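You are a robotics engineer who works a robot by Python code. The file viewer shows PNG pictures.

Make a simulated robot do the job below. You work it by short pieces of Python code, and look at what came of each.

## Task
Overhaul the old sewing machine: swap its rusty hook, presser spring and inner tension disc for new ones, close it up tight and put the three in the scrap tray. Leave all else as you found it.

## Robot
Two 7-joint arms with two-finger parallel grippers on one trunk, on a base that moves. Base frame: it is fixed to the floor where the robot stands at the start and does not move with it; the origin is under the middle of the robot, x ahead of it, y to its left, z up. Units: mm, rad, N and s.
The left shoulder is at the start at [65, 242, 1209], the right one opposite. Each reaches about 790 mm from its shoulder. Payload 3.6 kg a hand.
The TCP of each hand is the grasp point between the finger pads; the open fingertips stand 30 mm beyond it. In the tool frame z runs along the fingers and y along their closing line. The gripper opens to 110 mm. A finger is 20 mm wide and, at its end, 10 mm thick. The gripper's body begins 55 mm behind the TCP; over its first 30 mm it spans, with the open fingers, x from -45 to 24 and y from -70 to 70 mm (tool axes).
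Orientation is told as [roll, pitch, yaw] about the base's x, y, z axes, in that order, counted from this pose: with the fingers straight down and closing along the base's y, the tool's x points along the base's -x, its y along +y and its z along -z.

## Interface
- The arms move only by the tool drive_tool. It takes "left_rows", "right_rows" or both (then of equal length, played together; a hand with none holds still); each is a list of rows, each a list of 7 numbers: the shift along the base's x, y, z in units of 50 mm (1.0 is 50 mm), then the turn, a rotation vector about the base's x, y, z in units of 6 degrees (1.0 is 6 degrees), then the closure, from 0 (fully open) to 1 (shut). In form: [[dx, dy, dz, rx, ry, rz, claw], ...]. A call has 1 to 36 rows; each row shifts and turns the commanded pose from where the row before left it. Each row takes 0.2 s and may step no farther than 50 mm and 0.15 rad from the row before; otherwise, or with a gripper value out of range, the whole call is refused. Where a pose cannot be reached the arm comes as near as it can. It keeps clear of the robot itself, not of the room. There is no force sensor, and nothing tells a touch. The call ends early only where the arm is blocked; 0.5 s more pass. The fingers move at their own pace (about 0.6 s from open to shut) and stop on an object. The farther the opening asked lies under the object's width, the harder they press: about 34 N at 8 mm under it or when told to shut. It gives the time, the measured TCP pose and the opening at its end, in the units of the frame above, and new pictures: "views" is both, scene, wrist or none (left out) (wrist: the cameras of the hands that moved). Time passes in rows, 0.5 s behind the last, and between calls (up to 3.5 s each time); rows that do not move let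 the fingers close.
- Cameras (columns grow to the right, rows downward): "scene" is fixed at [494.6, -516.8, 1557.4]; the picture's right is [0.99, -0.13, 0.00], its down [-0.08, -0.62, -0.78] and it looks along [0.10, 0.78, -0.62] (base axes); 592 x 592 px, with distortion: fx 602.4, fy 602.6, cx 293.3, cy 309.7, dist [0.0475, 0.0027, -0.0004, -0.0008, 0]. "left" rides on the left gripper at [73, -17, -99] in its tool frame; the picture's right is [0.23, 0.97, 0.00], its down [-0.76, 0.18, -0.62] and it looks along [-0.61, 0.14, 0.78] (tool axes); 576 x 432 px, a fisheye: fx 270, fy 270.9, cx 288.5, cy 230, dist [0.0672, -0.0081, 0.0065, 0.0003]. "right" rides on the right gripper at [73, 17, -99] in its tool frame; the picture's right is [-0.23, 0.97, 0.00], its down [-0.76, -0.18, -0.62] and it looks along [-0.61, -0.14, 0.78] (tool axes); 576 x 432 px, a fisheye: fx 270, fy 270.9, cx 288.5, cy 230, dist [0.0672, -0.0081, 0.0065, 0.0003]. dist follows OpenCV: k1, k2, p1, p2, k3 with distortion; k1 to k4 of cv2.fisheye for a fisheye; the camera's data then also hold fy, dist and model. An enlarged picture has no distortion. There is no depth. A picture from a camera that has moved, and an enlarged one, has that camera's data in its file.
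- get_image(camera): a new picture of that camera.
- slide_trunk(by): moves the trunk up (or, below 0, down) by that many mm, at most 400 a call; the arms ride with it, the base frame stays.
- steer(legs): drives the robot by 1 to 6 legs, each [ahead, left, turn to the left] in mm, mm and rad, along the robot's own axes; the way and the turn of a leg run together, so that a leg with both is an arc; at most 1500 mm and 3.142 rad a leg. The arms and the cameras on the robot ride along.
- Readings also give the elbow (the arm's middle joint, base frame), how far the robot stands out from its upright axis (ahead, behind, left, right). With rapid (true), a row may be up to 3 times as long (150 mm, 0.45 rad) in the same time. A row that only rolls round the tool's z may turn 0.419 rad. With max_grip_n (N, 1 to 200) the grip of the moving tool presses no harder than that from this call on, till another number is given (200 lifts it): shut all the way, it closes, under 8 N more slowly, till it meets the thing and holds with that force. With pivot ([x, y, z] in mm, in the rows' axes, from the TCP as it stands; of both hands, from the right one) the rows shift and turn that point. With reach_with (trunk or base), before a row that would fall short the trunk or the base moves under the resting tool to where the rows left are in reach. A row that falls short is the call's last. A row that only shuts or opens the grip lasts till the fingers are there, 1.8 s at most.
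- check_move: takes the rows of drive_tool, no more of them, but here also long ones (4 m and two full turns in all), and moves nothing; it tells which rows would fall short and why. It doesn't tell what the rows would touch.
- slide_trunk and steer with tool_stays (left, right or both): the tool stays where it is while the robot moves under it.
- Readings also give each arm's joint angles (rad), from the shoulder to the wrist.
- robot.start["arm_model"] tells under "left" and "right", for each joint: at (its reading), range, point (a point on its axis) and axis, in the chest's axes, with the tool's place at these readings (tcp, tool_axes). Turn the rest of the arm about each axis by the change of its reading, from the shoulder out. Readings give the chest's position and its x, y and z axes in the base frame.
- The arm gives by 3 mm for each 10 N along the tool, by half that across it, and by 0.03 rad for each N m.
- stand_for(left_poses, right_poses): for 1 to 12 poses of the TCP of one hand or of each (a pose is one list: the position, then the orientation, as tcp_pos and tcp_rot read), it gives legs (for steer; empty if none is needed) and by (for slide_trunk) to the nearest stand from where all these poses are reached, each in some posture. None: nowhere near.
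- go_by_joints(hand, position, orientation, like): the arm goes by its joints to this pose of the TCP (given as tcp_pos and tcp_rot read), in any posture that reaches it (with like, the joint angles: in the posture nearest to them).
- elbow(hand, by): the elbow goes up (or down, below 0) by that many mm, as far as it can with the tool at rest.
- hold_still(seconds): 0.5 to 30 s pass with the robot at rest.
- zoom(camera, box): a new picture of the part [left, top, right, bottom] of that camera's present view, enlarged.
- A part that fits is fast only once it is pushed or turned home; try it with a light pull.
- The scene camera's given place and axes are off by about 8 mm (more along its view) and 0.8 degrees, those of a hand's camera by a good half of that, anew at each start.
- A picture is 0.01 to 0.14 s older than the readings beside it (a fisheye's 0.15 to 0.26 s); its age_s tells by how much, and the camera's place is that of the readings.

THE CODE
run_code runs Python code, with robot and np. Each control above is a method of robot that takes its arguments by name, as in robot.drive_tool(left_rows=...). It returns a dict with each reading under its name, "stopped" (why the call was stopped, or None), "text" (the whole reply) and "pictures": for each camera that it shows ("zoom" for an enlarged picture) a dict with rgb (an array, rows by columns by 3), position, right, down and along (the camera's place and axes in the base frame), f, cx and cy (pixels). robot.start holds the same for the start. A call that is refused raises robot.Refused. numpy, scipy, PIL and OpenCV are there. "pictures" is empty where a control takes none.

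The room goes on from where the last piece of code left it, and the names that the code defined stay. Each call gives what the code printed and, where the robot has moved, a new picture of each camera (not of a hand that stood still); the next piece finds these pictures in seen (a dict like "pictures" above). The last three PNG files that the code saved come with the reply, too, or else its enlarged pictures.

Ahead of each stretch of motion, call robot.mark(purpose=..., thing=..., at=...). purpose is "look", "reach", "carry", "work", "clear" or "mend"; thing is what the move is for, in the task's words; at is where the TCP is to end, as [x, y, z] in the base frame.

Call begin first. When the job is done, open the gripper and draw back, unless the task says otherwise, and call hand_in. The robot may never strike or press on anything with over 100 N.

Request:
begin()

```text
The code runs in /workdir/runs/start0.
clock: 0.0
left_tcp_pos: [337.6, 320.6, 1147.3]
left_tcp_rot: [0.0, 0.002, 0.001]
left_width: 110.2
left_joint angles: [1.847, 1.304, -1.244, 2.253, 2.859, -2.449, 1.962]
left_elbow: [170.9, 537.2, 1234.0]
right_tcp_pos: [349.2, -2.3, 1168.7]
right_tcp_rot: [0.001, 0.0, 0.001]
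right_width: 110.1
right_joint angles: [2.187, 0.253, -1.571, 1.887, -1.677, 1.869, -2.11]
right_elbow: [338.0, -291.1, 1354.3]
trunk travel left (down, up): [-325.0, 439.0]
robot x, y, heading: [-1.1, -4.6, 0.002]
stands out: [419.0, 286.0, 604.0, 341.0]
chest position: [46.4, -0.5, 1210.6]
chest axes: [[0.9919, 0.0, -0.1268], [0.0, 1.0, -0.0002], [0.1268, 0.0002, 0.9919]]
at 0 s; pictures: scene, right, left
```

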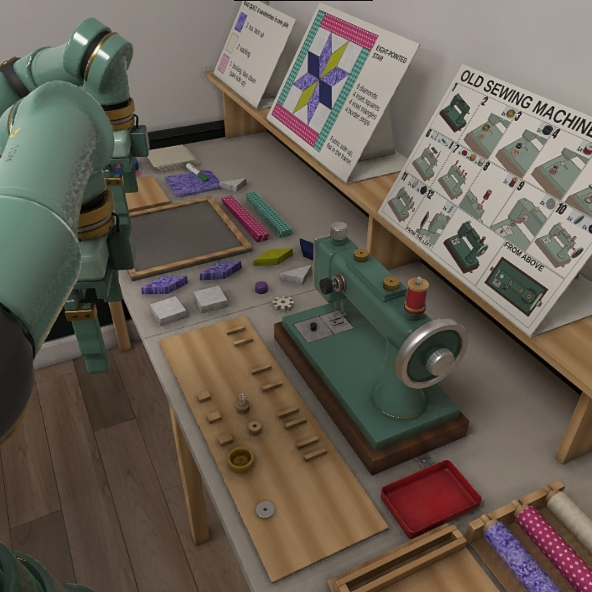

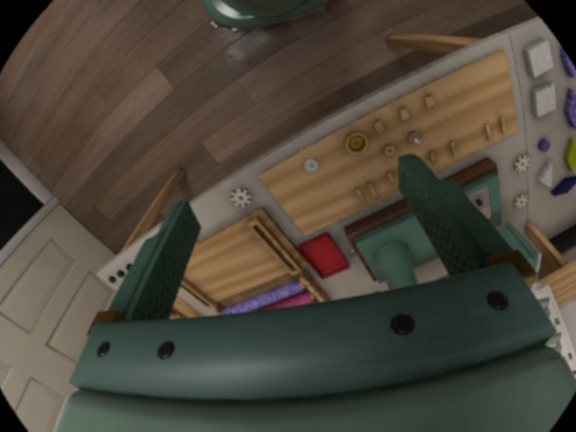

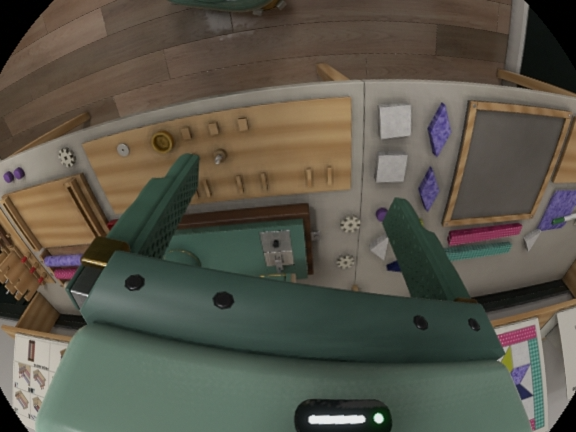

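```python
from PIL import Image
import json, os
print(robot.start.keys())
print(robot.start['arm_model'])
def sv(p,name):
    Image.fromarray(p['rgb']).save(name)
z=robot.zoom(camera='scene',box=[375,55,592,335]); print(z['text']); sv(z['pictures']['zoom'],'z1.png')
print({k:(v if k!='rgb' else v.shape) for k,v in z['pictures']['zoom'].items()})
z=robot.zoom(camera='scene',box=[260,200,490,480]); sv(z['pictures']['zoom'],'z2.png')
z=robot.zoom(camera='scene',box=[160,300,400,560]); sv(z['pictures']['zoom'],'z3.png')
```

```text
dict_keys(['stopped', 'text', 'clock', 'left_tcp_pos', 'left_tcp_rot', 'left_width', 'left_joint angles', 'left_elbow', 'right_tcp_pos', 'right_tcp_rot', 'right_width', 'right_joint angles', 'right_elbow', 'trunk travel left (down, up)', 'robot x, y, heading', 'stands out', 'chest position', 'chest axes', 'pictures', 'arm_model'])
{'left': {'at': [1.84691, 1.30341, -1.24477, 2.25357, 2.85867, -2.44922, 1.96088], 'range': [[-1.15192, 2.96706], [-0.40143, 2.56563], [-2.56563, 2.56563], [0.03491, 2.51327], [-2.86234, 2.86234], [-2.86234, 2.86234], [-3.00197, 3.00197]], 'point': [[19.4, 173.5, 0.2], [19.4, 241.5, 0.2], [43.2, 331.8, 7.0], [121.8, 535.1, 39.1], [183.9, 478.4, 86.6], [272.7, 321.1, 162.4], [279.7, 321.2, 107.9]], 'axis': [[0.0, -1.0, -0.0002], [-0.2731, -0.0002, 0.962], [-0.2541, -0.9645, -0.0723], [0.556, -0.0845, -0.8269], [-0.4537, 0.8028, -0.387], [-0.8576, 0.329, 0.3953], [-0.126, -0.0002, 0.992]], 'slides': [False, False, False, False, False, False, False], 'tcp': [296.7, 321.2, -26.1], 'tool_axes': [[-0.992, -0.0002, -0.126], [-0.0003, 1.0, 0.0002], [0.126, 0.0002, -0.992]]}, 'right': {'at': [2.18707, 0.25307, -1.57045, 1.88635, -1.67744, 1.86995, -2.11063], 'range': [[-1.15192, 2.96706], [-0.40143, 2.56563], [-2.56563, 2.56563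], [0.03491, 2.51327], [-2.86234, 2.86234], [-2.86234, 2.86234], [-3.00197, 3.00197]], 'point': [[19.4, -173.9, 0.2], [19.4, -241.9, 0.2], [93.4, -265.4, 52.6], [271.8, -291.8, 179.1], [290.8, -198.0, 192.6], [280.8, -2.6, 185.7], [287.8, -2.6, 131.1]], 'axis': [[0.0, -1.0, -0.0002], [0.5784, 0.0001, -0.8158], [0.7898, -0.2505, 0.5599], [-0.5784, -0.0005, 0.8157], [-0.0512, 0.9981, -0.0357], [-0.6732, 0.4455, -0.5901], [0.1267, 0.0003, -0.9919]], 'slides': [False, False, False, False, False, False, False], 'tcp': [304.9, -2.5, -2.8], 'tool_axes': [[-0.9919, 0.0003, -0.1267], [0.0003, 1.0, 0.0003], [0.1267, 0.0003, -0.9919]]}}
2.13 times; it has an f, cx and cy of its own
{'position': array([ 494.6, -516.8, 1557.4]), 'right': array([ 0.9921, -0.1254,  0.    ]), 'down': array([-0.0779, -0.6158, -0.784 ]), 'along': array([ 0.0983,  0.7778, -0.6207]), 'f': 1284.9, 'cx': -59.6, 'cy': 537.9, 'age_s': 0.071, 'rgb': (592, 592, 3)}
at 0 s; pictures: z1.png, z2.png, z3.png
```

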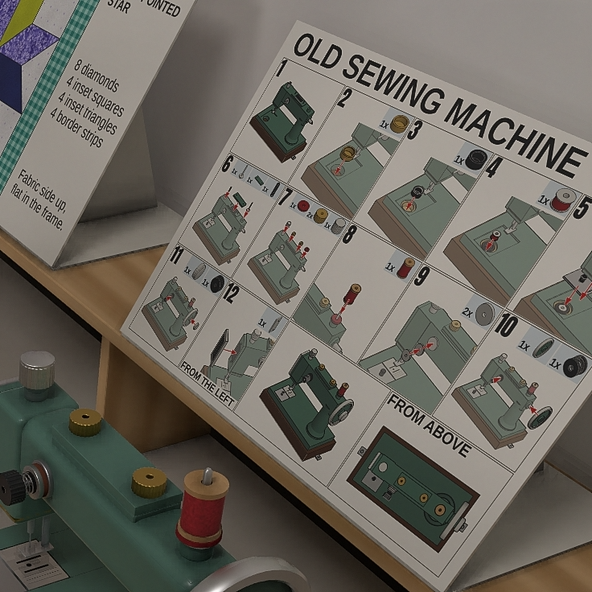

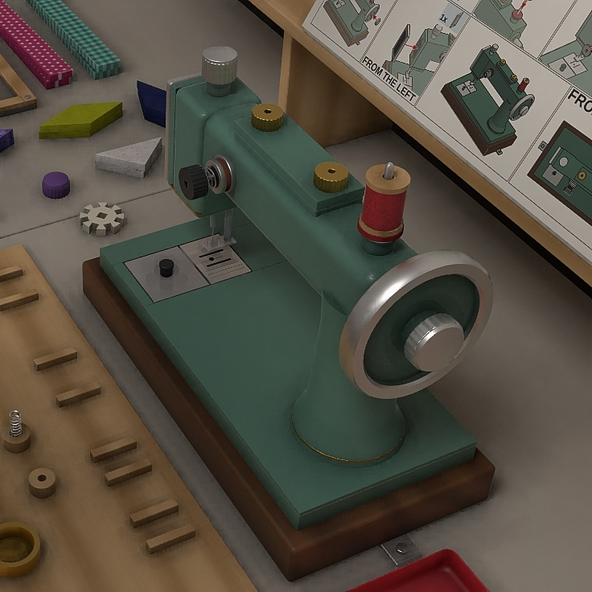

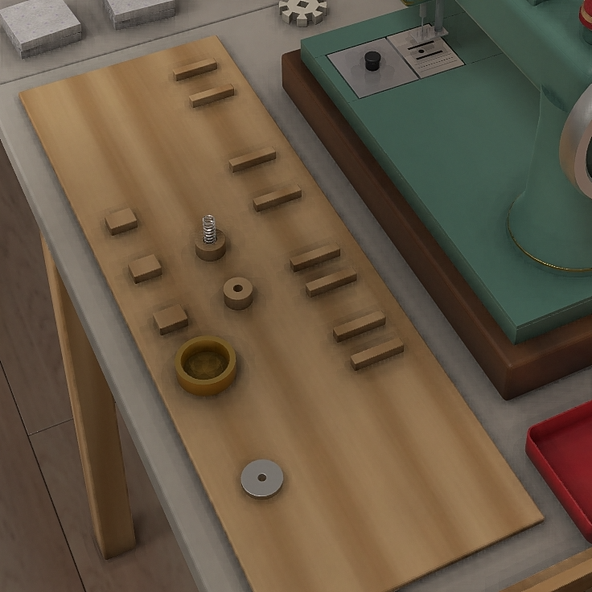

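```python
def zs(cam,box,name):
    z=robot.zoom(camera=cam,box=box); p=z['pictures']['zoom']; sv(p,name); return p
a=zs('scene',[435,75,535,175],'z1.png')
b=zs('scene',[492,105,592,205],'z2.png')
c=zs('scene',[400,125,500,225],'z3.png')
```

```text
at 0 s; pictures: z1.png, z2.png, z3.png
```

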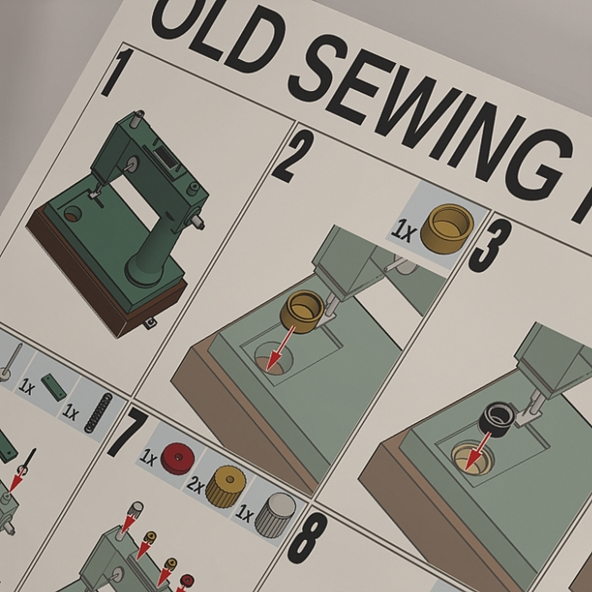

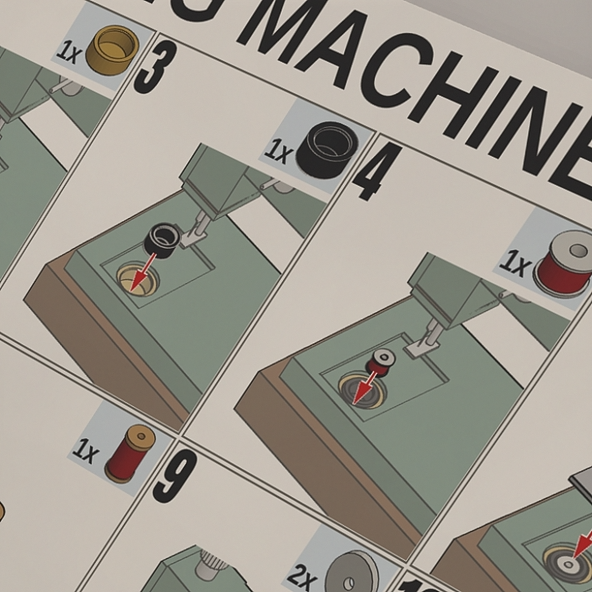

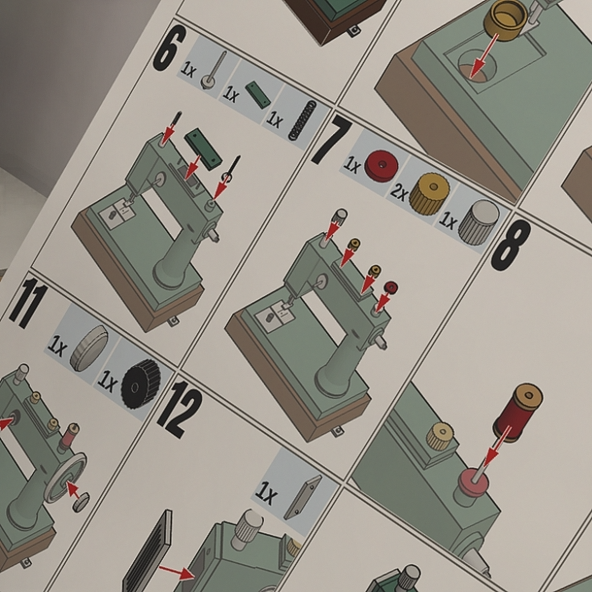

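```python
a=zs('scene',[378,165,478,265],'z1.png')
b=zs('scene',[492,170,592,270],'z2.png')
c=zs('scene',[440,220,560,340],'z3.png')
```

```text
at 0 s; pictures: z1.png, z2.png, z3.png
```

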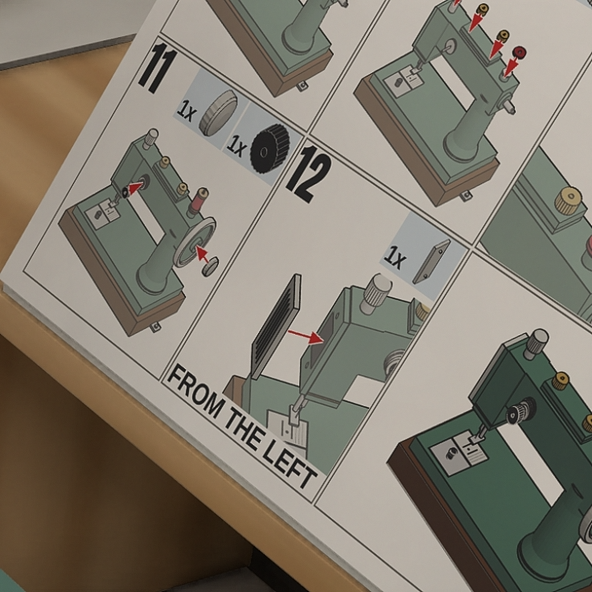

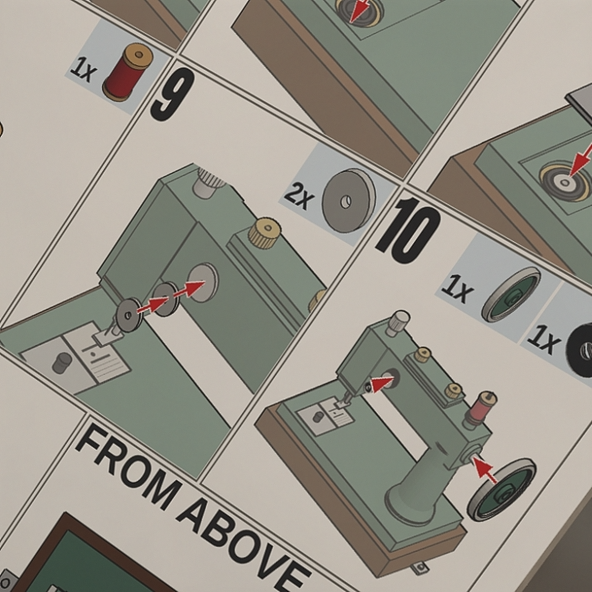

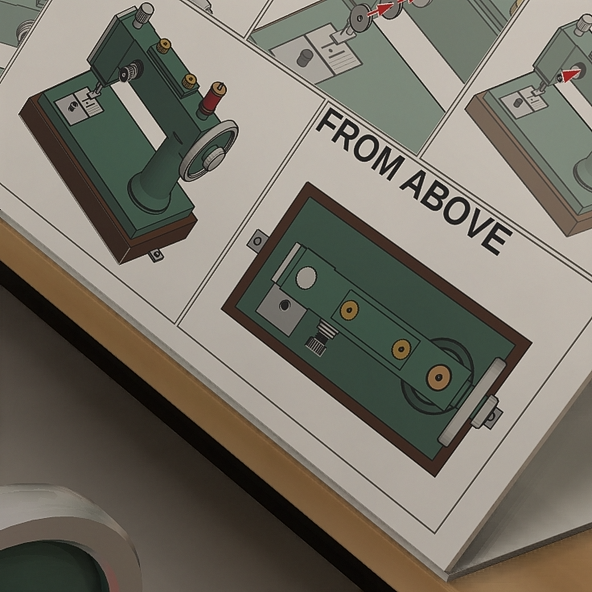

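```python
a=zs('scene',[300,215,380,295],'z1.png')
b=zs('scene',[285,285,365,365],'z2.png')
c=zs('scene',[195,385,295,485],'z3.png')
```

```text
at 0 s; pictures: z1.png, z2.png, z3.png
```

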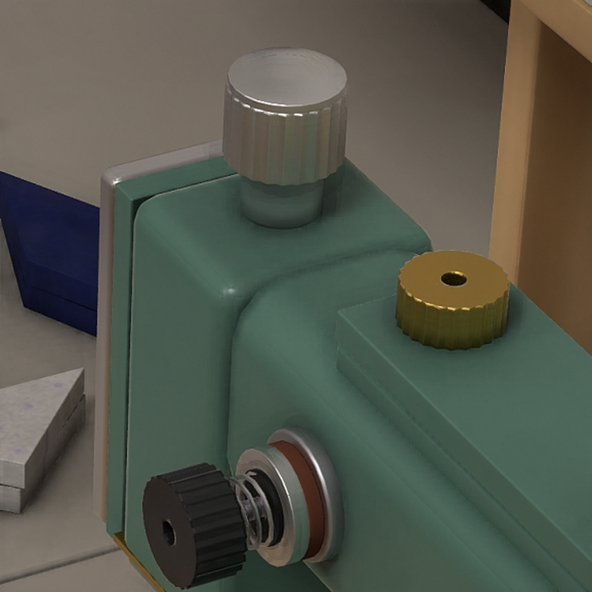

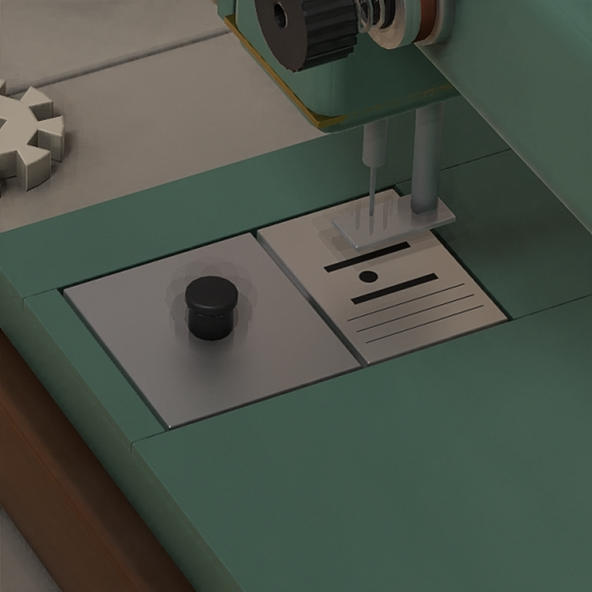

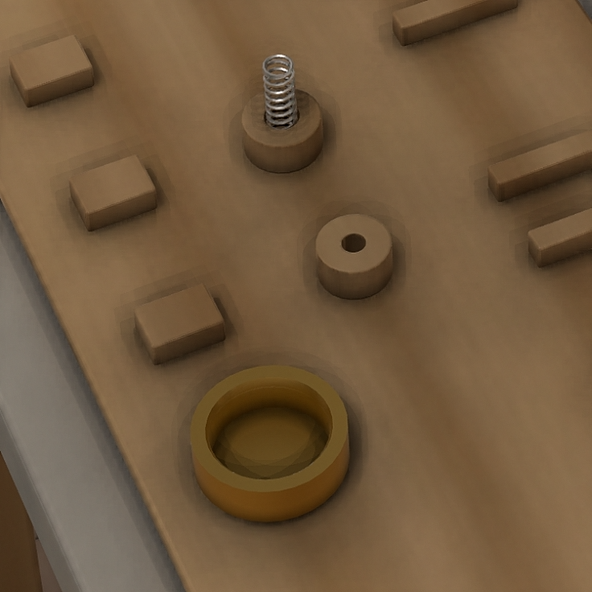

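```python
import cv2
PL=robot.start['pictures']
for k,p in PL.items(): print(k,{kk:(v if kk!='rgb' else v.shape) for kk,v in p.items()})
L1=zs('left',[100,90,260,250],'z1.png')
L2=zs('left',[220,150,360,290],'z2.png')
R1=zs('right',[290,90,430,230],'z3.png')
for p in (L1,L2,R1): print({kk:(v if kk!='rgb' else v.shape) for kk,v in p.items()})
```

```text
scene {'position': array([ 494.6, -516.8, 1557.4]), 'right': array([ 0.9921, -0.1254,  0.    ]), 'down': array([-0.0779, -0.6158, -0.784 ]), 'along': array([ 0.0983,  0.7778, -0.6207]), 'f': 602.4, 'cx': 293.3, 'cy': 309.7, 'fy': 602.6, 'dist': array([ 0.0475,  0.0027, -0.0004, -0.0008,  0.    ]), 'model': 'radial', 'age_s': 0.071, 'rgb': (592, 592, 3)}
right {'position': array([ 274.5,   16.3, 1268. ]), 'right': array([ 0.2291,  0.9734, -0.001 ]), 'down': array([ 0.7614, -0.1785,  0.6232]), 'along': array([ 0.6064, -0.1435, -0.7821]), 'f': 270.0, 'cx': 288.5, 'cy': 230.0, 'fy': 270.9, 'dist': array([ 0.0672, -0.0081,  0.0065,  0.0003]), 'model': 'fisheye', 'age_s': 0.238, 'rgb': (432, 576, 3)}
left {'position': array([ 265.6,  304.5, 1245.9]), 'right': array([-2.266e-01,  9.740e-01, -5.000e-04]), 'down': array([0.7627, 0.1778, 0.6218]), 'along': array([ 0.6056,  0.1406, -0.7832]), 'f': 270.0, 'cx': 288.5, 'cy': 230.0, 'fy': 270.9, 'dist': array([ 0.0672, -0.0081,  0.0065,  0.0003]), 'model': 'fisheye', 'age_s': 0.199, 'rgb': (432, 576, 3)}
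{'position': array([ 265.6,  304.5, 1245.9]), 'right': array([-2.266e-01,  9.740e-01, -5.000e-04]), 'down': array([0.7627, 0.1778, 0.6218]), 'along': array([ 0.6056,  0.1406, -0.7832]), 'f': 742.9, 'cx': 654.5, 'cy': 498.5, 'age_s': 0.199, 'rgb': (576, 576, 3)}
{'position': array([ 265.6,  304.5, 1245.9]), 'right': array([-2.266e-01,  9.740e-01, -5.000e-04]), 'down': array([0.7627, 0.1778, 0.6218]), 'along': array([ 0.6056,  0.1406, -0.7832]), 'f': 1064.5, 'cx': 281.3, 'cy': 330.3, 'age_s': 0.199, 'rgb': (576, 576, 3)}
{'position': array([ 274.5,   16.3, 1268. ]), 'right': array([ 0.2291,  0.9734, -0.001 ]), 'down': array([ 0.7614, -0.1785,  0.6232]), 'along': array([ 0.6064, -0.1435, -0.7821]), 'f': 944.2, 'cx': -5.3, 'cy': 574.3, 'age_s': 0.238, 'rgb': (576, 576, 3)}
at 0 s; pictures: z1.png, z2.png, z3.png
```

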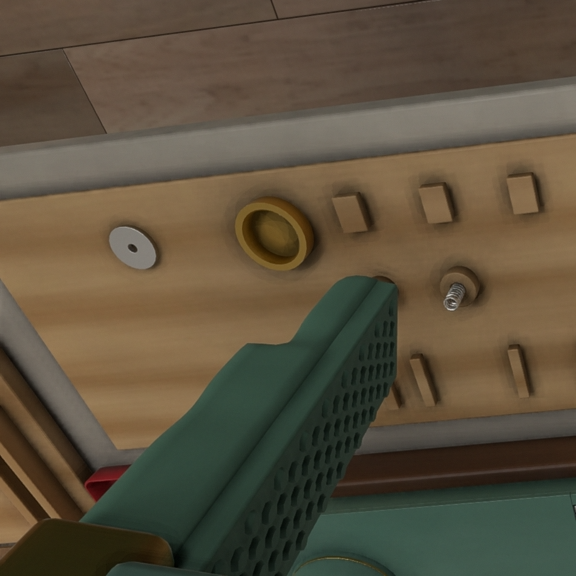

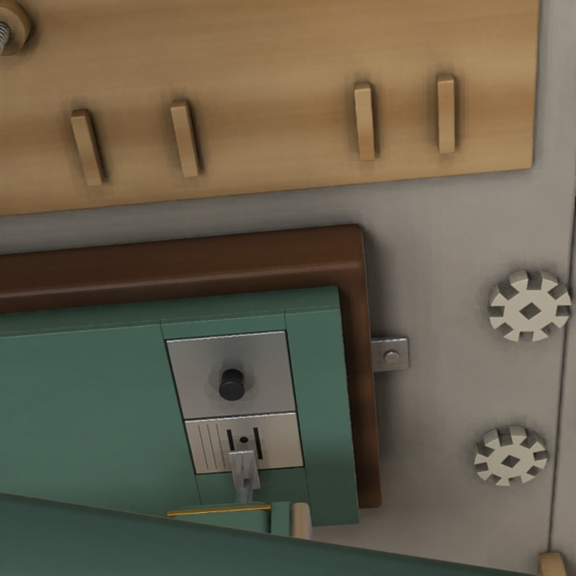

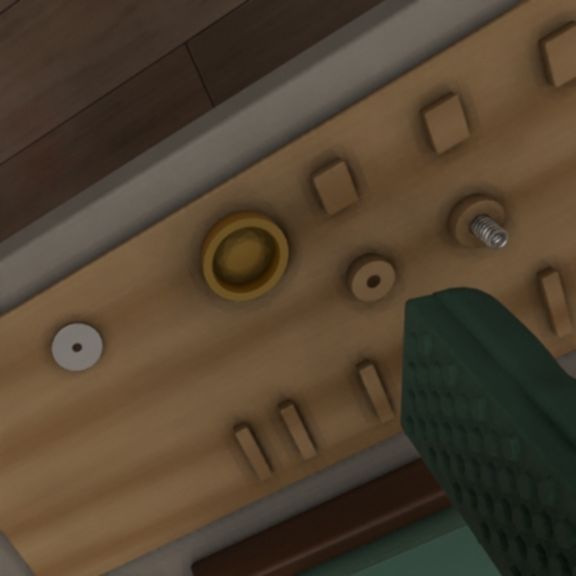

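```python
from scipy.spatial.transform import Rotation as Rot
from scipy.optimize import least_squares
np.set_printoptions(precision=2,suppress=True,linewidth=150)
def ray(p,u,v):
    d=p['right']*(u-p['cx'])/p['f']+p['down']*(v-p['cy'])/p['f']+p['along']
    return np.array(p['position'],float),d/np.linalg.norm(d)
def proj(p,X):
    X=np.array(X,float)-p['position']
    z=X@p['along']
    return np.stack([p['cx']+p['f']*(X@p['right'])/z,p['cy']+p['f']*(X@p['down'])/z],-1)
def tri(*obs):
    A=np.zeros((3,3));b=np.zeros(3);rs=[]
    for p,u,v in obs:
        o,d=ray(p,u,v);M=np.eye(3)-np.outer(d,d);A+=M;b+=M@o;rs.append((o,M))
    X=np.linalg.solve(A,b)
    return X,np.array([np.linalg.norm(M@(X-o)) for o,M in rs])
def onz(p,u,v,z):
    o,d=ray(p,u,v);return o+d*(z-o[2])/d[2]
S_head,S_plate,S_board=a,b,c
print('hook top',tri((S_board,270,428),(L1,274,235),(R1,245,258)))
print('spring top',tri((S_board,278,65),(L1,451,303),(R1,498,239)))
print('holder2 top',tri((S_board,353,242),(R1,373,281)))
print('knob top',tri((S_plate,211,292),(L2,231,388)))
print('plate corners',tri((S_plate,63,290),(L2,286,332)),tri((S_plate,170,428),(L2,167,340)),tri((S_plate,361,365),(L2,185,418)),tri((S_plate,252,233),(L2,296,412)))
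S_d=zs('scene',[225,470,305,550],'z1.png')
S_t=zs('scene',[370,440,490,560],'z2.png')
R2=zs('right',[280,190,400,310],'z3.png')
```

```text
hook top (array([484.27, 104.11, 765.49]), array([3.43, 2.95, 1.  ]))
spring top (array([494.9 , 223.06, 785.45]), array([2.94, 3.43, 3.87]))
holder2 top (array([515.09, 173.66, 759.4 ]), array([0.03, 0.03]))
knob top (array([645.25, 364.72, 813.48]), array([0.17, 0.17]))
plate corners (array([609.7 , 386.78, 800.56]), array([0.71, 0.71])) (array([629.07, 325.98, 802.19]), array([0., 0.])) (array([682.35, 344.86, 802.24]), array([0.68, 0.68])) (array([663.88, 405.14, 800.69]), array([1.52, 1.52]))
at 0 s; pictures: z1.png, z2.png, z3.png
```

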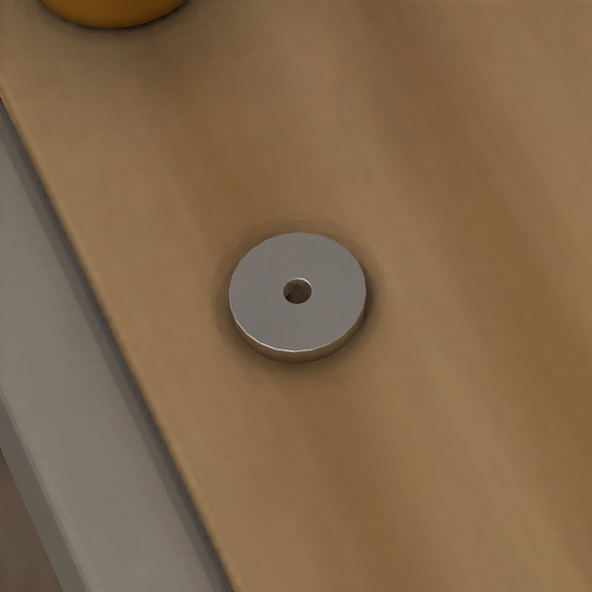

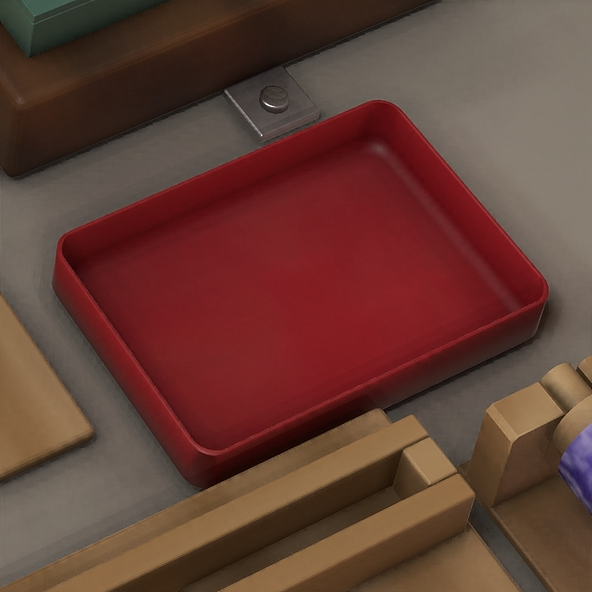

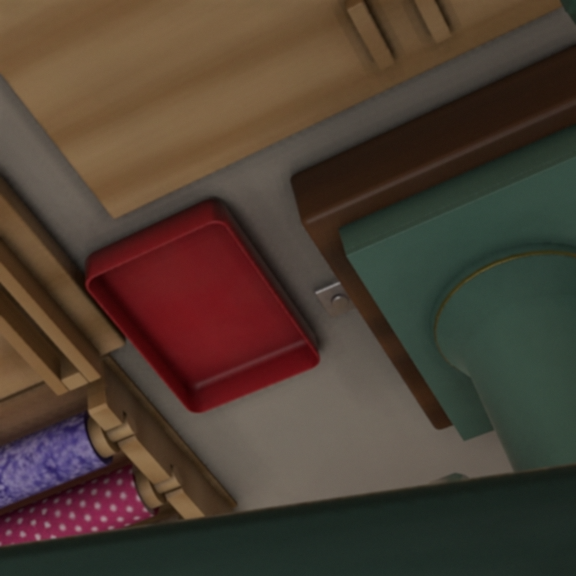

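```python
from PIL import ImageDraw
def grid(p,name,step=50):
    im=Image.fromarray(p['rgb']).convert('RGB');d=ImageDraw.Draw(im)
    W,H=im.size
    for x in range(0,W,step):
        for y in range(0,H,step):
            d.point([(x,y),(x+1,y),(x-1,y),(x,y+1),(x,y-1)],fill=(0,255,255))
        d.text((x+2,0),str(x),fill=(0,255,255))
    for y in range(step,H,step): d.text((0,y+1),str(y),fill=(0,255,255))
    im.save(name)
S_a=zs('scene',[265,290,365,390],'z1.png')
S_b=zs('scene',[345,385,475,485],'z2.png')
S_c=zs('scene',[215,305,315,405],'z3.png')
```

```text
at 0 s; pictures: z1.png, z2.png, z3.png
```

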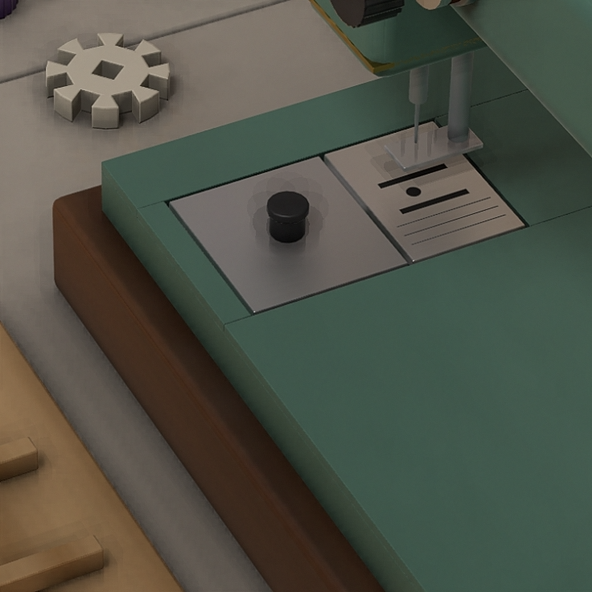

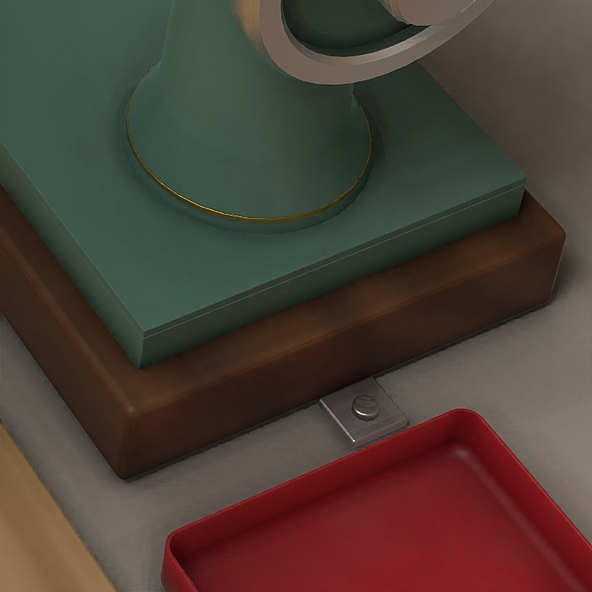

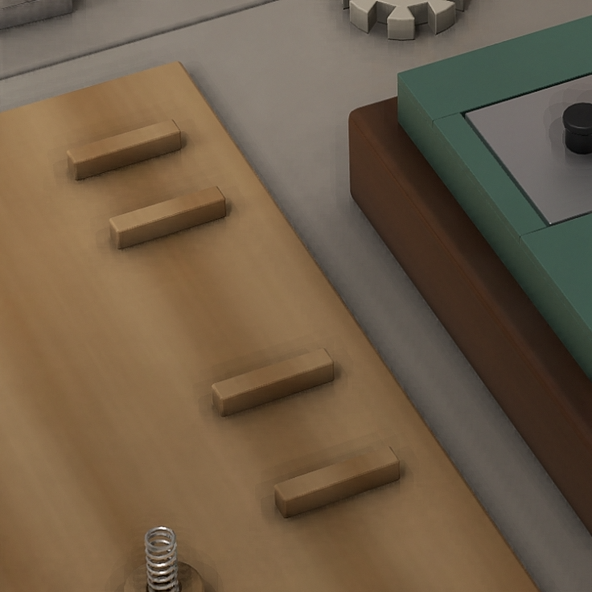

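```python
def big(cam,box,name,crop=None,k=2):
    p=robot.zoom(camera=cam,box=box)['pictures']['zoom']
    im=Image.fromarray(p['rgb'])
    if crop: im=im.crop(crop)
    im=im.resize((im.size[0]*k,im.size[1]*k),Image.BICUBIC); im.save(name); return p
big('scene',[470,115,530,175],'z1.png',k=1)
big('scene',[540,150,592,202],'z2.png',k=1)
big('scene',[485,255,550,320],'z3.png',k=1)
pass
```

```text
at 0 s; pictures: z1.png, z2.png, z3.png
```

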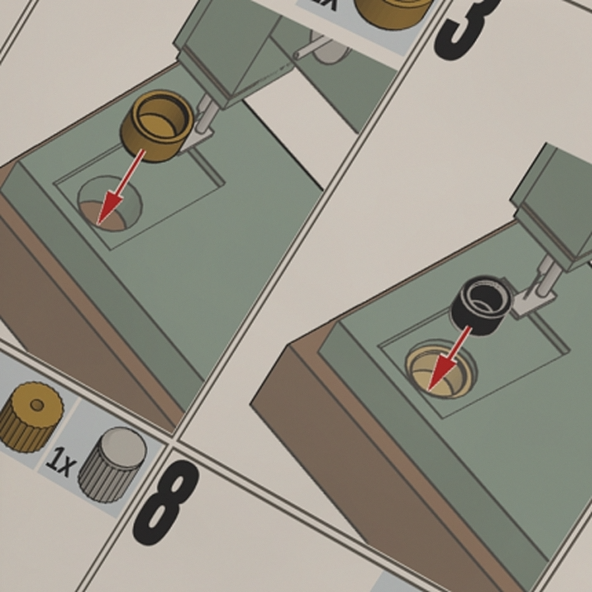

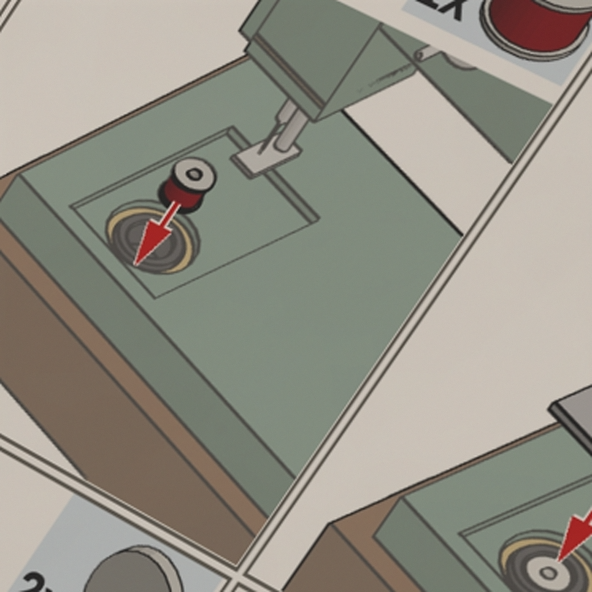

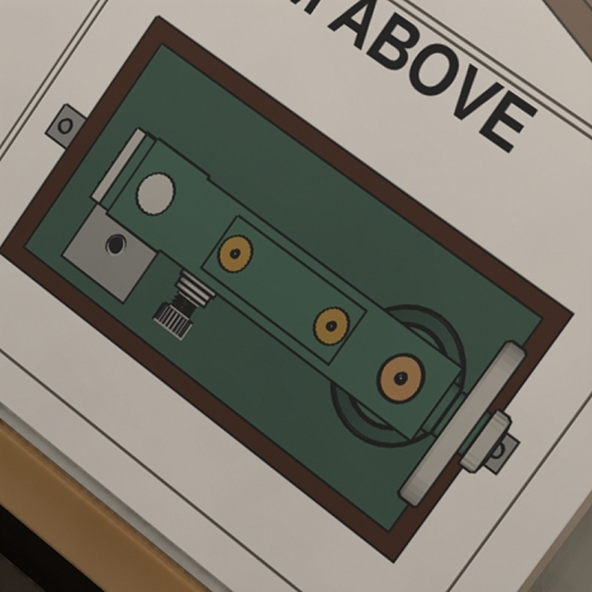

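```python
L3=zs('left',[295,185,375,265],'z1.png')
R3=zs('right',[455,160,545,250],'z2.png')
L4=zs('left',[175,105,265,195],'z3.png')
```

```text
at 0 s; pictures: z1.png, z2.png, z3.png
```

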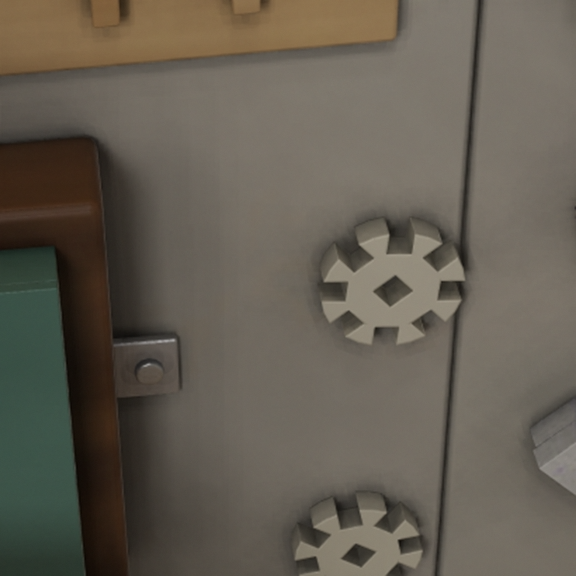

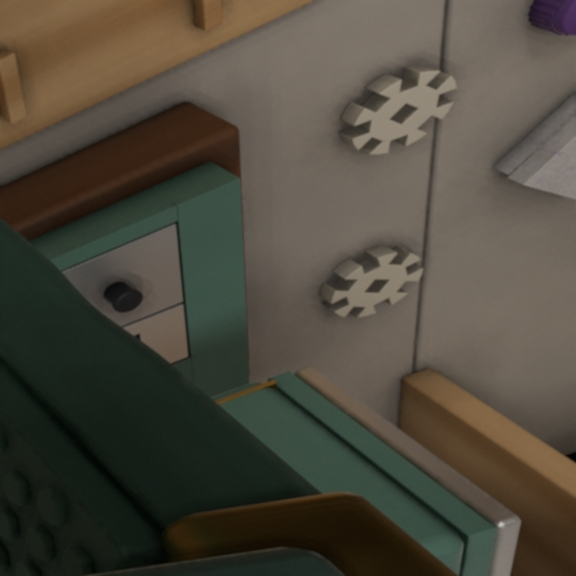

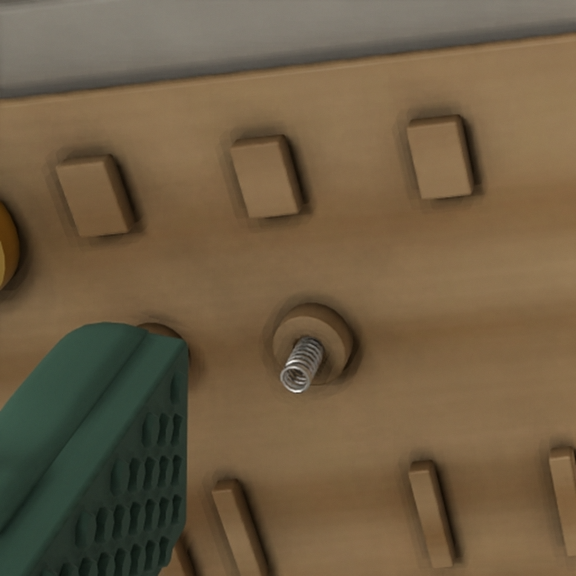

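```python
for p in (S_head,S_plate,S_board,S_d,S_t,S_a,S_b,S_c): p['cam']='scene'
for p in (L1,L2,L3,L4): p['cam']='left'
for p in (R1,R2,R3): p['cam']='right'
CAL={'scene':np.zeros(6),'left':np.zeros(6),'right':np.zeros(6)}
def campose(p,cal=None):
    c=(cal or CAL)[p['cam']]
    R=np.stack([p['right'],p['down'],p['along']],1)
    U,_,Vt=np.linalg.svd(R);R=U@Vt
    return np.array(p['position'],float)+R@c[:3], R@Rot.from_rotvec(c[3:]/1000).as_matrix()
def ray(p,u,v):
    o,R=campose(p);d=R@np.array([(u-p['cx'])/p['f'],(v-p['cy'])/p['f'],1.0]);return o,d/np.linalg.norm(d)
def proj(p,X,cal=None):
    o,R=campose(p,cal);Y=(np.array(X,float)-o)@R
    return np.stack([p['cx']+p['f']*Y[...,0]/Y[...,2],p['cy']+p['f']*Y[...,1]/Y[...,2]],-1)
def zs(cam,box,name=None):
    z=robot.zoom(camera=cam,box=[int(round(x)) for x in box]); p=z['pictures']['zoom']; p['cam']=cam
    if name: sv(p,name)
    return p
OBS={
'hooktop':[(S_board,270,428),(L1,274,235),(R1,245,258)],
'springtop':[(S_board,278,65),(L4,295,378),(R1,498,239)],
'holder2':[(S_board,353,242),(R1,373,281)],
'knob':[(S_plate,211,292),(L2,231,388),(R3,128,299)],
'pFL':[(S_plate,63,290),(L2,286,332),(R3,177,224)],
'pFR':[(S_plate,170,428),(L2,167,340)],
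'pBR':[(S_plate,361,365),(L2,185,418)],
'pBL':[(S_plate,252,233),(L2,296,412),(R3,184,303)],
'nBR':[(S_plate,507,320),(L2,196,473)],
'nhole':[(S_plate,369,276),(L2,244,440)],
'bedFL':[(S_a,102,162),(L3,59,288),(R3,241,178)],
'bedFR':[(S_b,144,334),(R2,351,253)],
'gear1':[(S_a,108,69),(L3,393,291),(R3,405,114)],
'disc':[(S_d,297,291),(L1,133,248),(R1,77,347)],
'boardBL':[(S_c,181,62),(L3,396,38)],
'boltR':[(S_b,365,404),(R2,339,303)],
'boardBR':[(S_t,95,434),(R2,115,216)],
}
def BA(OBS,extra=None,verbose=True,cams=('scene','left','right')):
    names=list(OBS)
    X0=np.array([tri(*OBS[n])[0] for n in names])
    def unpack(x):
        cal=dict(CAL)
        for i,c in enumerate(cams): cal[c]=x[6*i:6*i+6]
        return cal,dict(zip(names,x[6*len(cams):].reshape(-1,3)))
    def res(x):
        cal,P=unpack(x);r=[]
        for n in names:
            for p,u,v in OBS[n]:
                dist=np.linalg.norm(P[n]-p['position'])
                sig=np.hypot(1.2,p.get('sig',0.15)*p['f']/dist)
                r.append((proj(p,P[n],cal)-[u,v])/sig)
        for c in cams:
            s=np.array([4,4,7,8,8,8.]) if c=='scene' else np.array([2.5,2.5,3.5,5,5,5.])
            r.append(cal[c]/s)
        if extra: r.append(np.array(extra(cal,P)))
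        return np.concatenate(r)
    x0=np.concatenate([CAL[c] for c in cams]+[X0.ravel()])
    s=least_squares(res,x0,loss='soft_l1',f_scale=2)
    cal,P=unpack(s.x)
    if verbose:
        for c in cams: print(c,cal[c])
        for n in names: print(n,P[n],[np.round(proj(p,P[n],cal)-[u,v],1).tolist() for p,u,v in OBS[n]])
    return cal,P
def ex(cal,P):
    zz=[P[k][2] for k in ('pFL','pFR','pBR','pBL','nBR','nhole','bedFL','bedFR')]
    return list((np.array(zz)-np.mean(zz))/0.3)+[(P['boardBL'][2]-P['boardBR'][2])/0.7]
cal,P=BA(OBS,ex); CAL.update(cal)
d=P['bedFL']-P['bedFR'];print(np.degrees(np.arctan2(-d[0],d[1])),np.linalg.norm(d))
```

```text
scene [ -2.68  -2.69 -12.12   5.68  -7.74  -2.76]
left [-1.16  0.54 -2.19  0.12 -6.38 -2.73]
right [ 1.59 -1.17  6.85  2.62 -1.16 -1.99]
hooktop [477.32 102.02 779.45] [[-0.7, 0.9], [-0.4, 1.0], [1.6, 0.5]]
springtop [486.79 217.84 800.4 ] [[0.1, -0.1], [0.0, -0.2], [-0.0, 0.1]]
holder2 [504.44 165.6  779.42] [[-0.1, 0.1], [0.2, 0.2]]
knob [632.44 358.3  831.48] [[-1.0, 1.8], [0.7, 1.9], [0.6, 1.4]]
pFL [596.68 378.92 819.8 ] [[0.8, -0.9], [-0.2, -1.0], [-0.5, -1.1]]
pFR [616.86 320.48 819.75] [[-0.1, 0.1], [0.0, 0.3]]
pBR [669.24 338.97 819.75] [[-0.1, 0.1], [0.0, 0.3]]
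pBL [649.82 396.87 819.77] [[0.7, -1.2], [-0.4, -1.0], [-0.7, -1.2]]
nBR [710.28 352.36 819.74] [[-0.0, -0.1], [-0.1, 0.0]]
nhole [677.56 374.26 819.86] [[0.2, 0.5], [0.8, -0.3]]
bedFL [576.83 402.67 819.78] [[0.3, -0.4], [0.1, -0.5], [-0.2, 0.0]]
bedFR [691.09  73.24 819.62] [[-0.1, -2.4], [-2.8, -0.0]]
gear1 [590.38 519.3  769.19] [[0.1, 0.2], [-0.1, 0.1], [0.3, -0.2]]
disc [509.5    8.53 771.42] [[0.3, -0.0], [-0.3, -0.7], [0.4, -0.0]]
boardBL [505.97 488.51 763.29] [[-0.5, 0.1], [-0.1, 0.5]]
boltR [775.54  72.12 768.78] [[-0.2, 0.4], [0.5, 0.5]]
boardBR [688.69 -38.87 763.5 ] [[0.1, 0.2], [0.3, -0.2]]
19.127793121589015 348.6855602848672
at 0 s; pictures: none, as the robot has not moved
```

```python
FL1=zs('left',[120,140,220,240],'z1.png')
FL2=zs('left',[370,185,470,285],'z2.png')
SF=zs('scene',[40,250,170,380],'z3.png')
R0=np.diag([-1.,1,-1])
def Rtool(rpy): return Rot.from_euler('xyz',rpy).as_matrix()@R0
st=robot.start
for h,ps in (('left',(FL1,FL2)),('right',(SF,))):
    T=np.array(st[h+'_tcp_pos']);R=Rtool(st[h+'_tcp_rot'])
    for p in ps:
        print(h,[((x,y),np.round(proj(p,T+R@np.array([x,y,30.])),0).tolist()) for x in (-10,10) for y in (-65,-55,55,65)])
```

```text
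left [((-10, -65), [353.0, 273.0]), ((-10, -55), [440.0, 290.0]), ((-10, 55), [1301.0, 461.0]), ((-10, 65), [1371.0, 475.0]), ((10, -65), [345.0, 112.0]), ((10, -55), [440.0, 132.0]), ((10, 55), [1371.0, 331.0]), ((10, 65), [1446.0, 348.0])]
left [((-10, -65), [-922.0, 35.0]), ((-10, -55), [-835.0, 52.0]), ((-10, 55), [21.0, 221.0]), ((-10, 65), [91.0, 235.0]), ((10, -65), [-929.0, -126.0]), ((10, -55), [-835.0, -106.0]), ((10, 55), [90.0, 93.0]), ((10, 65), [166.0, 109.0])]
right [((-10, -65), [322.0, 577.0]), ((-10, -55), [327.0, 546.0]), ((-10, 55), [376.0, 249.0]), ((-10, 65), [380.0, 226.0]), ((10, -65), [229.0, 585.0]), ((10, -55), [236.0, 554.0]), ((10, 55), [296.0, 255.0]), ((10, 65), [301.0, 231.0])]
at 0 s; pictures: z1.png, z2.png, z3.png
```

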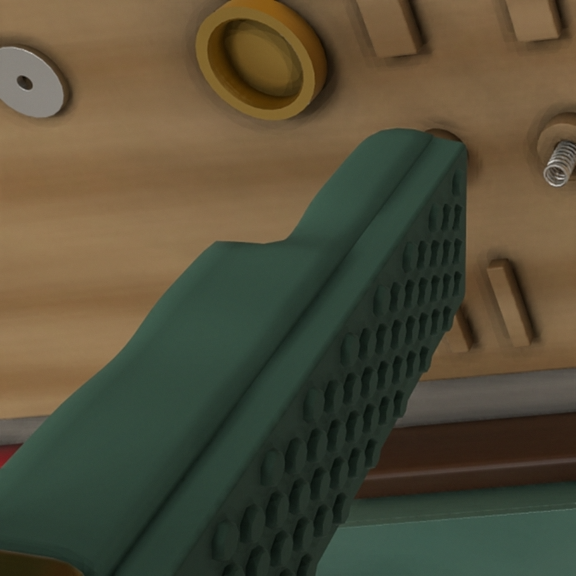

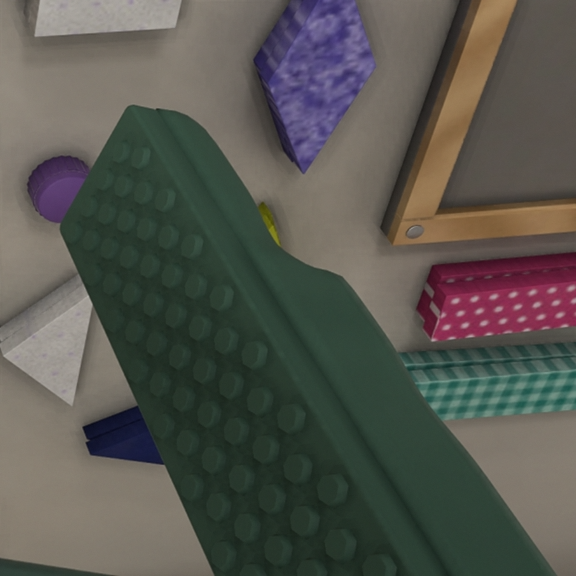

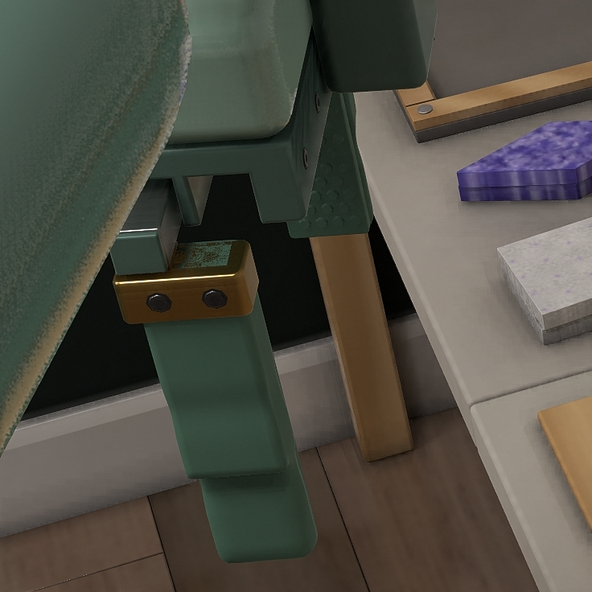

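```python
FR1=zs('right',[135,185,225,275],'z1.png')
FR2=zs('right',[375,140,465,230],'z2.png')
```

```text
at 0 s; pictures: z1.png, z2.png
```

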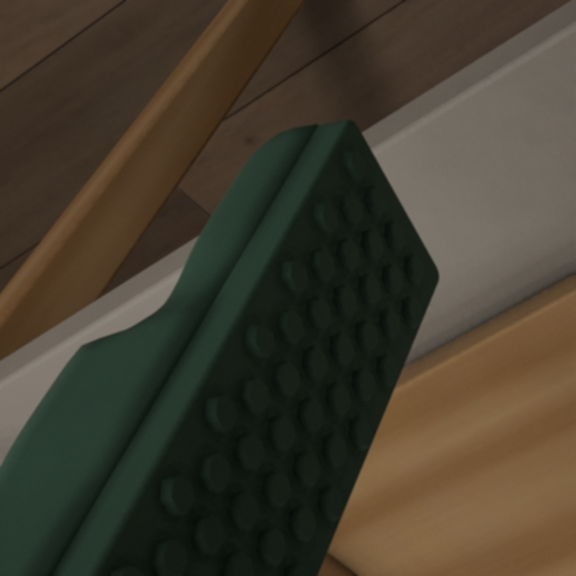

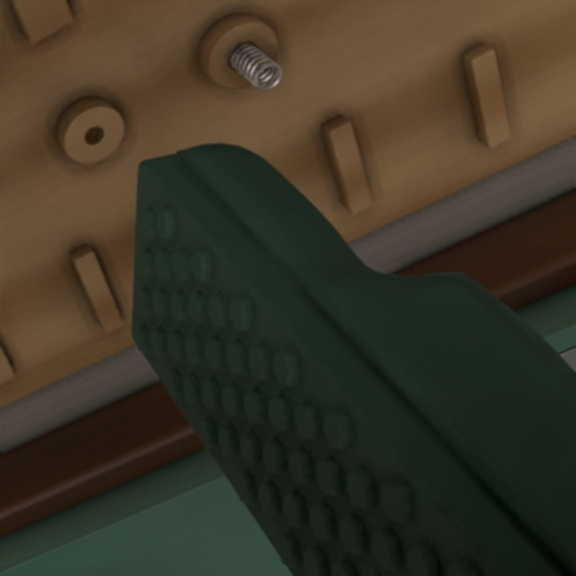

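```python
def toolpt(rd,h,q): return np.array(rd[h+'_tcp_pos'])+Rtool(rd[h+'_tcp_rot'])@np.array(q,float)
FIX=[(FL1,466,145,toolpt(st,'left',[10,-55.5,30])),(FL1,464,306,toolpt(st,'left',[-10,-55.5,30])),
(FL2,132,103,toolpt(st,'left',[10,55.5,30])),(FL2,60,229,toolpt(st,'left',[-10,55.5,30])),
(FR1,354,119,toolpt(st,'right',[10,-55.5,30])),(FR1,440,277,toolpt(st,'right',[-10,-55.5,30])),
(FR2,139,160,toolpt(st,'right',[10,55.5,30])),(FR2,132,335,toolpt(st,'right',[-10,55.5,30])),
(SF,289,238,toolpt(st,'right',[10,55.5,30])),(SF,375,234,toolpt(st,'right',[-10,55.5,30]))]
def fixres(cal):
    r=[]
    for p,u,v,X in FIX:
        dist=np.linalg.norm(X-p['position']); sig=(0.4 if p['cam']!='scene' else 0.8)*p['f']/dist
        r+=list((proj(p,X,cal)-[u,v])/sig)
    return r
def ex2(cal,P): return ex(cal,P)+fixres(cal)
cal,P=BA(OBS,ex2); CAL.update(cal)
print(np.array(fixres(CAL)))
d=P['bedFL']-P['bedFR'];print(np.degrees(np.arctan2(-d[0],d[1])),np.linalg.norm(d))
```

```text
scene [ -2.99   0.6  -14.84   4.13  -4.92   0.06]
left [-5.02 -1.28 -0.6  -1.14 -7.46 -0.29]
right [-2.6  -1.19 11.61  4.19 -0.94  0.69]
hooktop [478.41  97.73 776.45] [[-0.7, 0.9], [-0.4, 1.5], [1.4, 0.2]]
springtop [488.27 213.63 797.18] [[-0.3, 0.4], [-0.1, 0.6], [0.2, -0.3]]
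holder2 [505.84 161.26 776.36] [[-0.1, 0.1], [0.2, 0.2]]
knob [634.87 354.07 827.86] [[-1.0, 1.9], [0.7, 1.7], [0.8, 1.6]]
pFL [599.12 374.87 816.13] [[0.9, -0.8], [-0.3, -1.0], [-0.4, -1.1]]
pFR [619.13 316.28 816.12] [[-0.1, 0.2], [0.2, 0.2]]
pBR [671.69 334.61 816.1 ] [[0.0, 0.1], [0.1, 0.0]]
pBL [652.43 392.7  816.09] [[0.7, -1.4], [-0.5, -1.3], [-0.6, -1.0]]
nBR [712.86 347.86 816.09] [[0.1, -0.2], [-0.2, -0.4]]
nhole [680.16 369.94 816.19] [[0.3, 0.4], [0.7, -0.6]]
bedFL [579.32 398.78 816.09] [[0.3, -0.4], [-0.1, -0.4], [-0.0, -0.0]]
bedFR [692.53  68.62 815.93] [[-0.3, -2.4], [-2.7, 0.3]]
gear1 [593.45 516.1  764.97] [[0.2, -0.2], [-0.1, -0.1], [0.0, -0.2]]
disc [510.28   4.14 768.3 ] [[0.2, -0.1], [-0.1, -0.4], [-0.1, -0.2]]
boardBL [508.63 485.4  759.03] [[-0.6, 0.2], [-0.0, 0.6]]
boltR [777.41  67.54 764.31] [[-0.3, 0.5], [0.6, 0.6]]
boardBR [689.89 -43.41 759.21] [[0.1, 0.2], [0.2, -0.3]]
[-0.08 -0.63  0.02 -1.19  0.17  0.3  -0.19  1.27 -0.45 -0.96  0.94  0.31 -0.43 -0.65 -0.14  1.7   1.23  0.37 -0.83 -0.28]
18.92625797078856 349.02907858971093
at 0 s; pictures: none, as the robot has not moved
```

```python
psi=np.radians(19.0)
U=np.array([np.cos(psi),np.sin(psi),0]);W=np.array([-np.sin(psi),np.cos(psi),0]);Z=np.array([0,0,1.])
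O=np.mean([P[k] for k in ('pFL','pFR','pBR','pBL')],0);O[2]=0
def toM(X): X=np.array(X)-O; return np.stack([X@U,X@W,X@Z],-1)
def frM(m): m=np.array(m,float); return O+m[...,0:1]*U+m[...,1:2]*W+m[...,2:3]*Z
def onplane(p,u,v,axis,val):
    o,d=ray(p,u,v);n=(U,W,Z)[axis];t=(val-(o-O)@n)/(d@n);return toM(o+d*t)
for k in P: print(k,toM(P[k]))
print('goldL',toM(tri((S_plate,222,17),(L2,269,508),(R3,274,382))[0]))
print('goldR',toM(tri((S_plate,320,125),(L2,168,514))[0]))
print('face top front',tri((S_head,103,176),(R3,520,520)),toM(tri((S_head,103,176),(R3,520,520))[0]))
print('bed back right',onplane(S_b,526,178,2,816))
for uu in (50,55,60,65):
    print(uu,'cap top',onplane(S_head,287,78,0,uu),'cap neck base',onplane(S_head,282,205,0,uu),'brass',onplane(S_head,454,278,0,uu))
for ww in (-40,-45,-50,-55):
    print(ww,'nut front',onplane(S_head,168,533,1,ww))
print('robot in M',toM([0,0,0]))
```

```text
hooktop [-232.25 -191.72  776.45]
springtop [-185.19  -85.34  797.18]
holder2 [-185.63 -140.58  776.36]
knob [ -0.86  -0.28 827.86]
pFL [-27.89  31.03 816.13]
pFR [-28.05 -30.89 816.12]
pBR [ 27.61 -30.67 816.1 ]
pBL [ 28.32  30.53 816.09]
nBR [ 70.86 -31.54 816.09]
nhole [ 47.13  -0.02 816.19]
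bedFL [-38.83  60.07 816.09]
bedFR [ -39.28 -288.95  815.93]
gear1 [ 12.73 166.41 764.97]
disc [-232.59 -290.59  768.3 ]
boardBL [-77.47 164.99 759.03]
boltR [  40.63 -317.61  764.31]
boardBR [ -78.25 -394.02  759.21]
goldL [ 11.46  18.83 900.27]
goldR [ 12.81 -30.12 899.08]
face top front (array([638.81, 393.72, 996.41]), array([0.62, 0.62])) [ 15.78  35.93 996.41]
bed back right [ 123.44 -290.05  816.  ]
50 cap top [  50.      8.47 1028.53] cap neck base [ 50.     7.85 993.65] brass [  50.    -69.43 1017.28]
55 cap top [  55.     16.85 1022.87] cap neck base [ 55.    16.22 987.62] brass [  55.    -61.87 1011.5 ]
60 cap top [  60.     25.23 1017.21] cap neck base [ 60.    24.59 981.6 ] brass [  60.    -54.31 1005.73]
65 cap top [  65.     33.61 1011.55] cap neck base [ 65.    32.96 975.57] brass [ 65.   -46.75 999.95]
-40 nut front [ -5.4 -40.  944.6]
-45 nut front [ -8.21 -45.   948.76]
-50 nut front [-11.01 -50.   952.92]
-55 nut front [-13.82 -55.   957.08]
robot in M [-716.41 -128.37    0.  ]
at 0 s; pictures: none, as the robot has not moved
```

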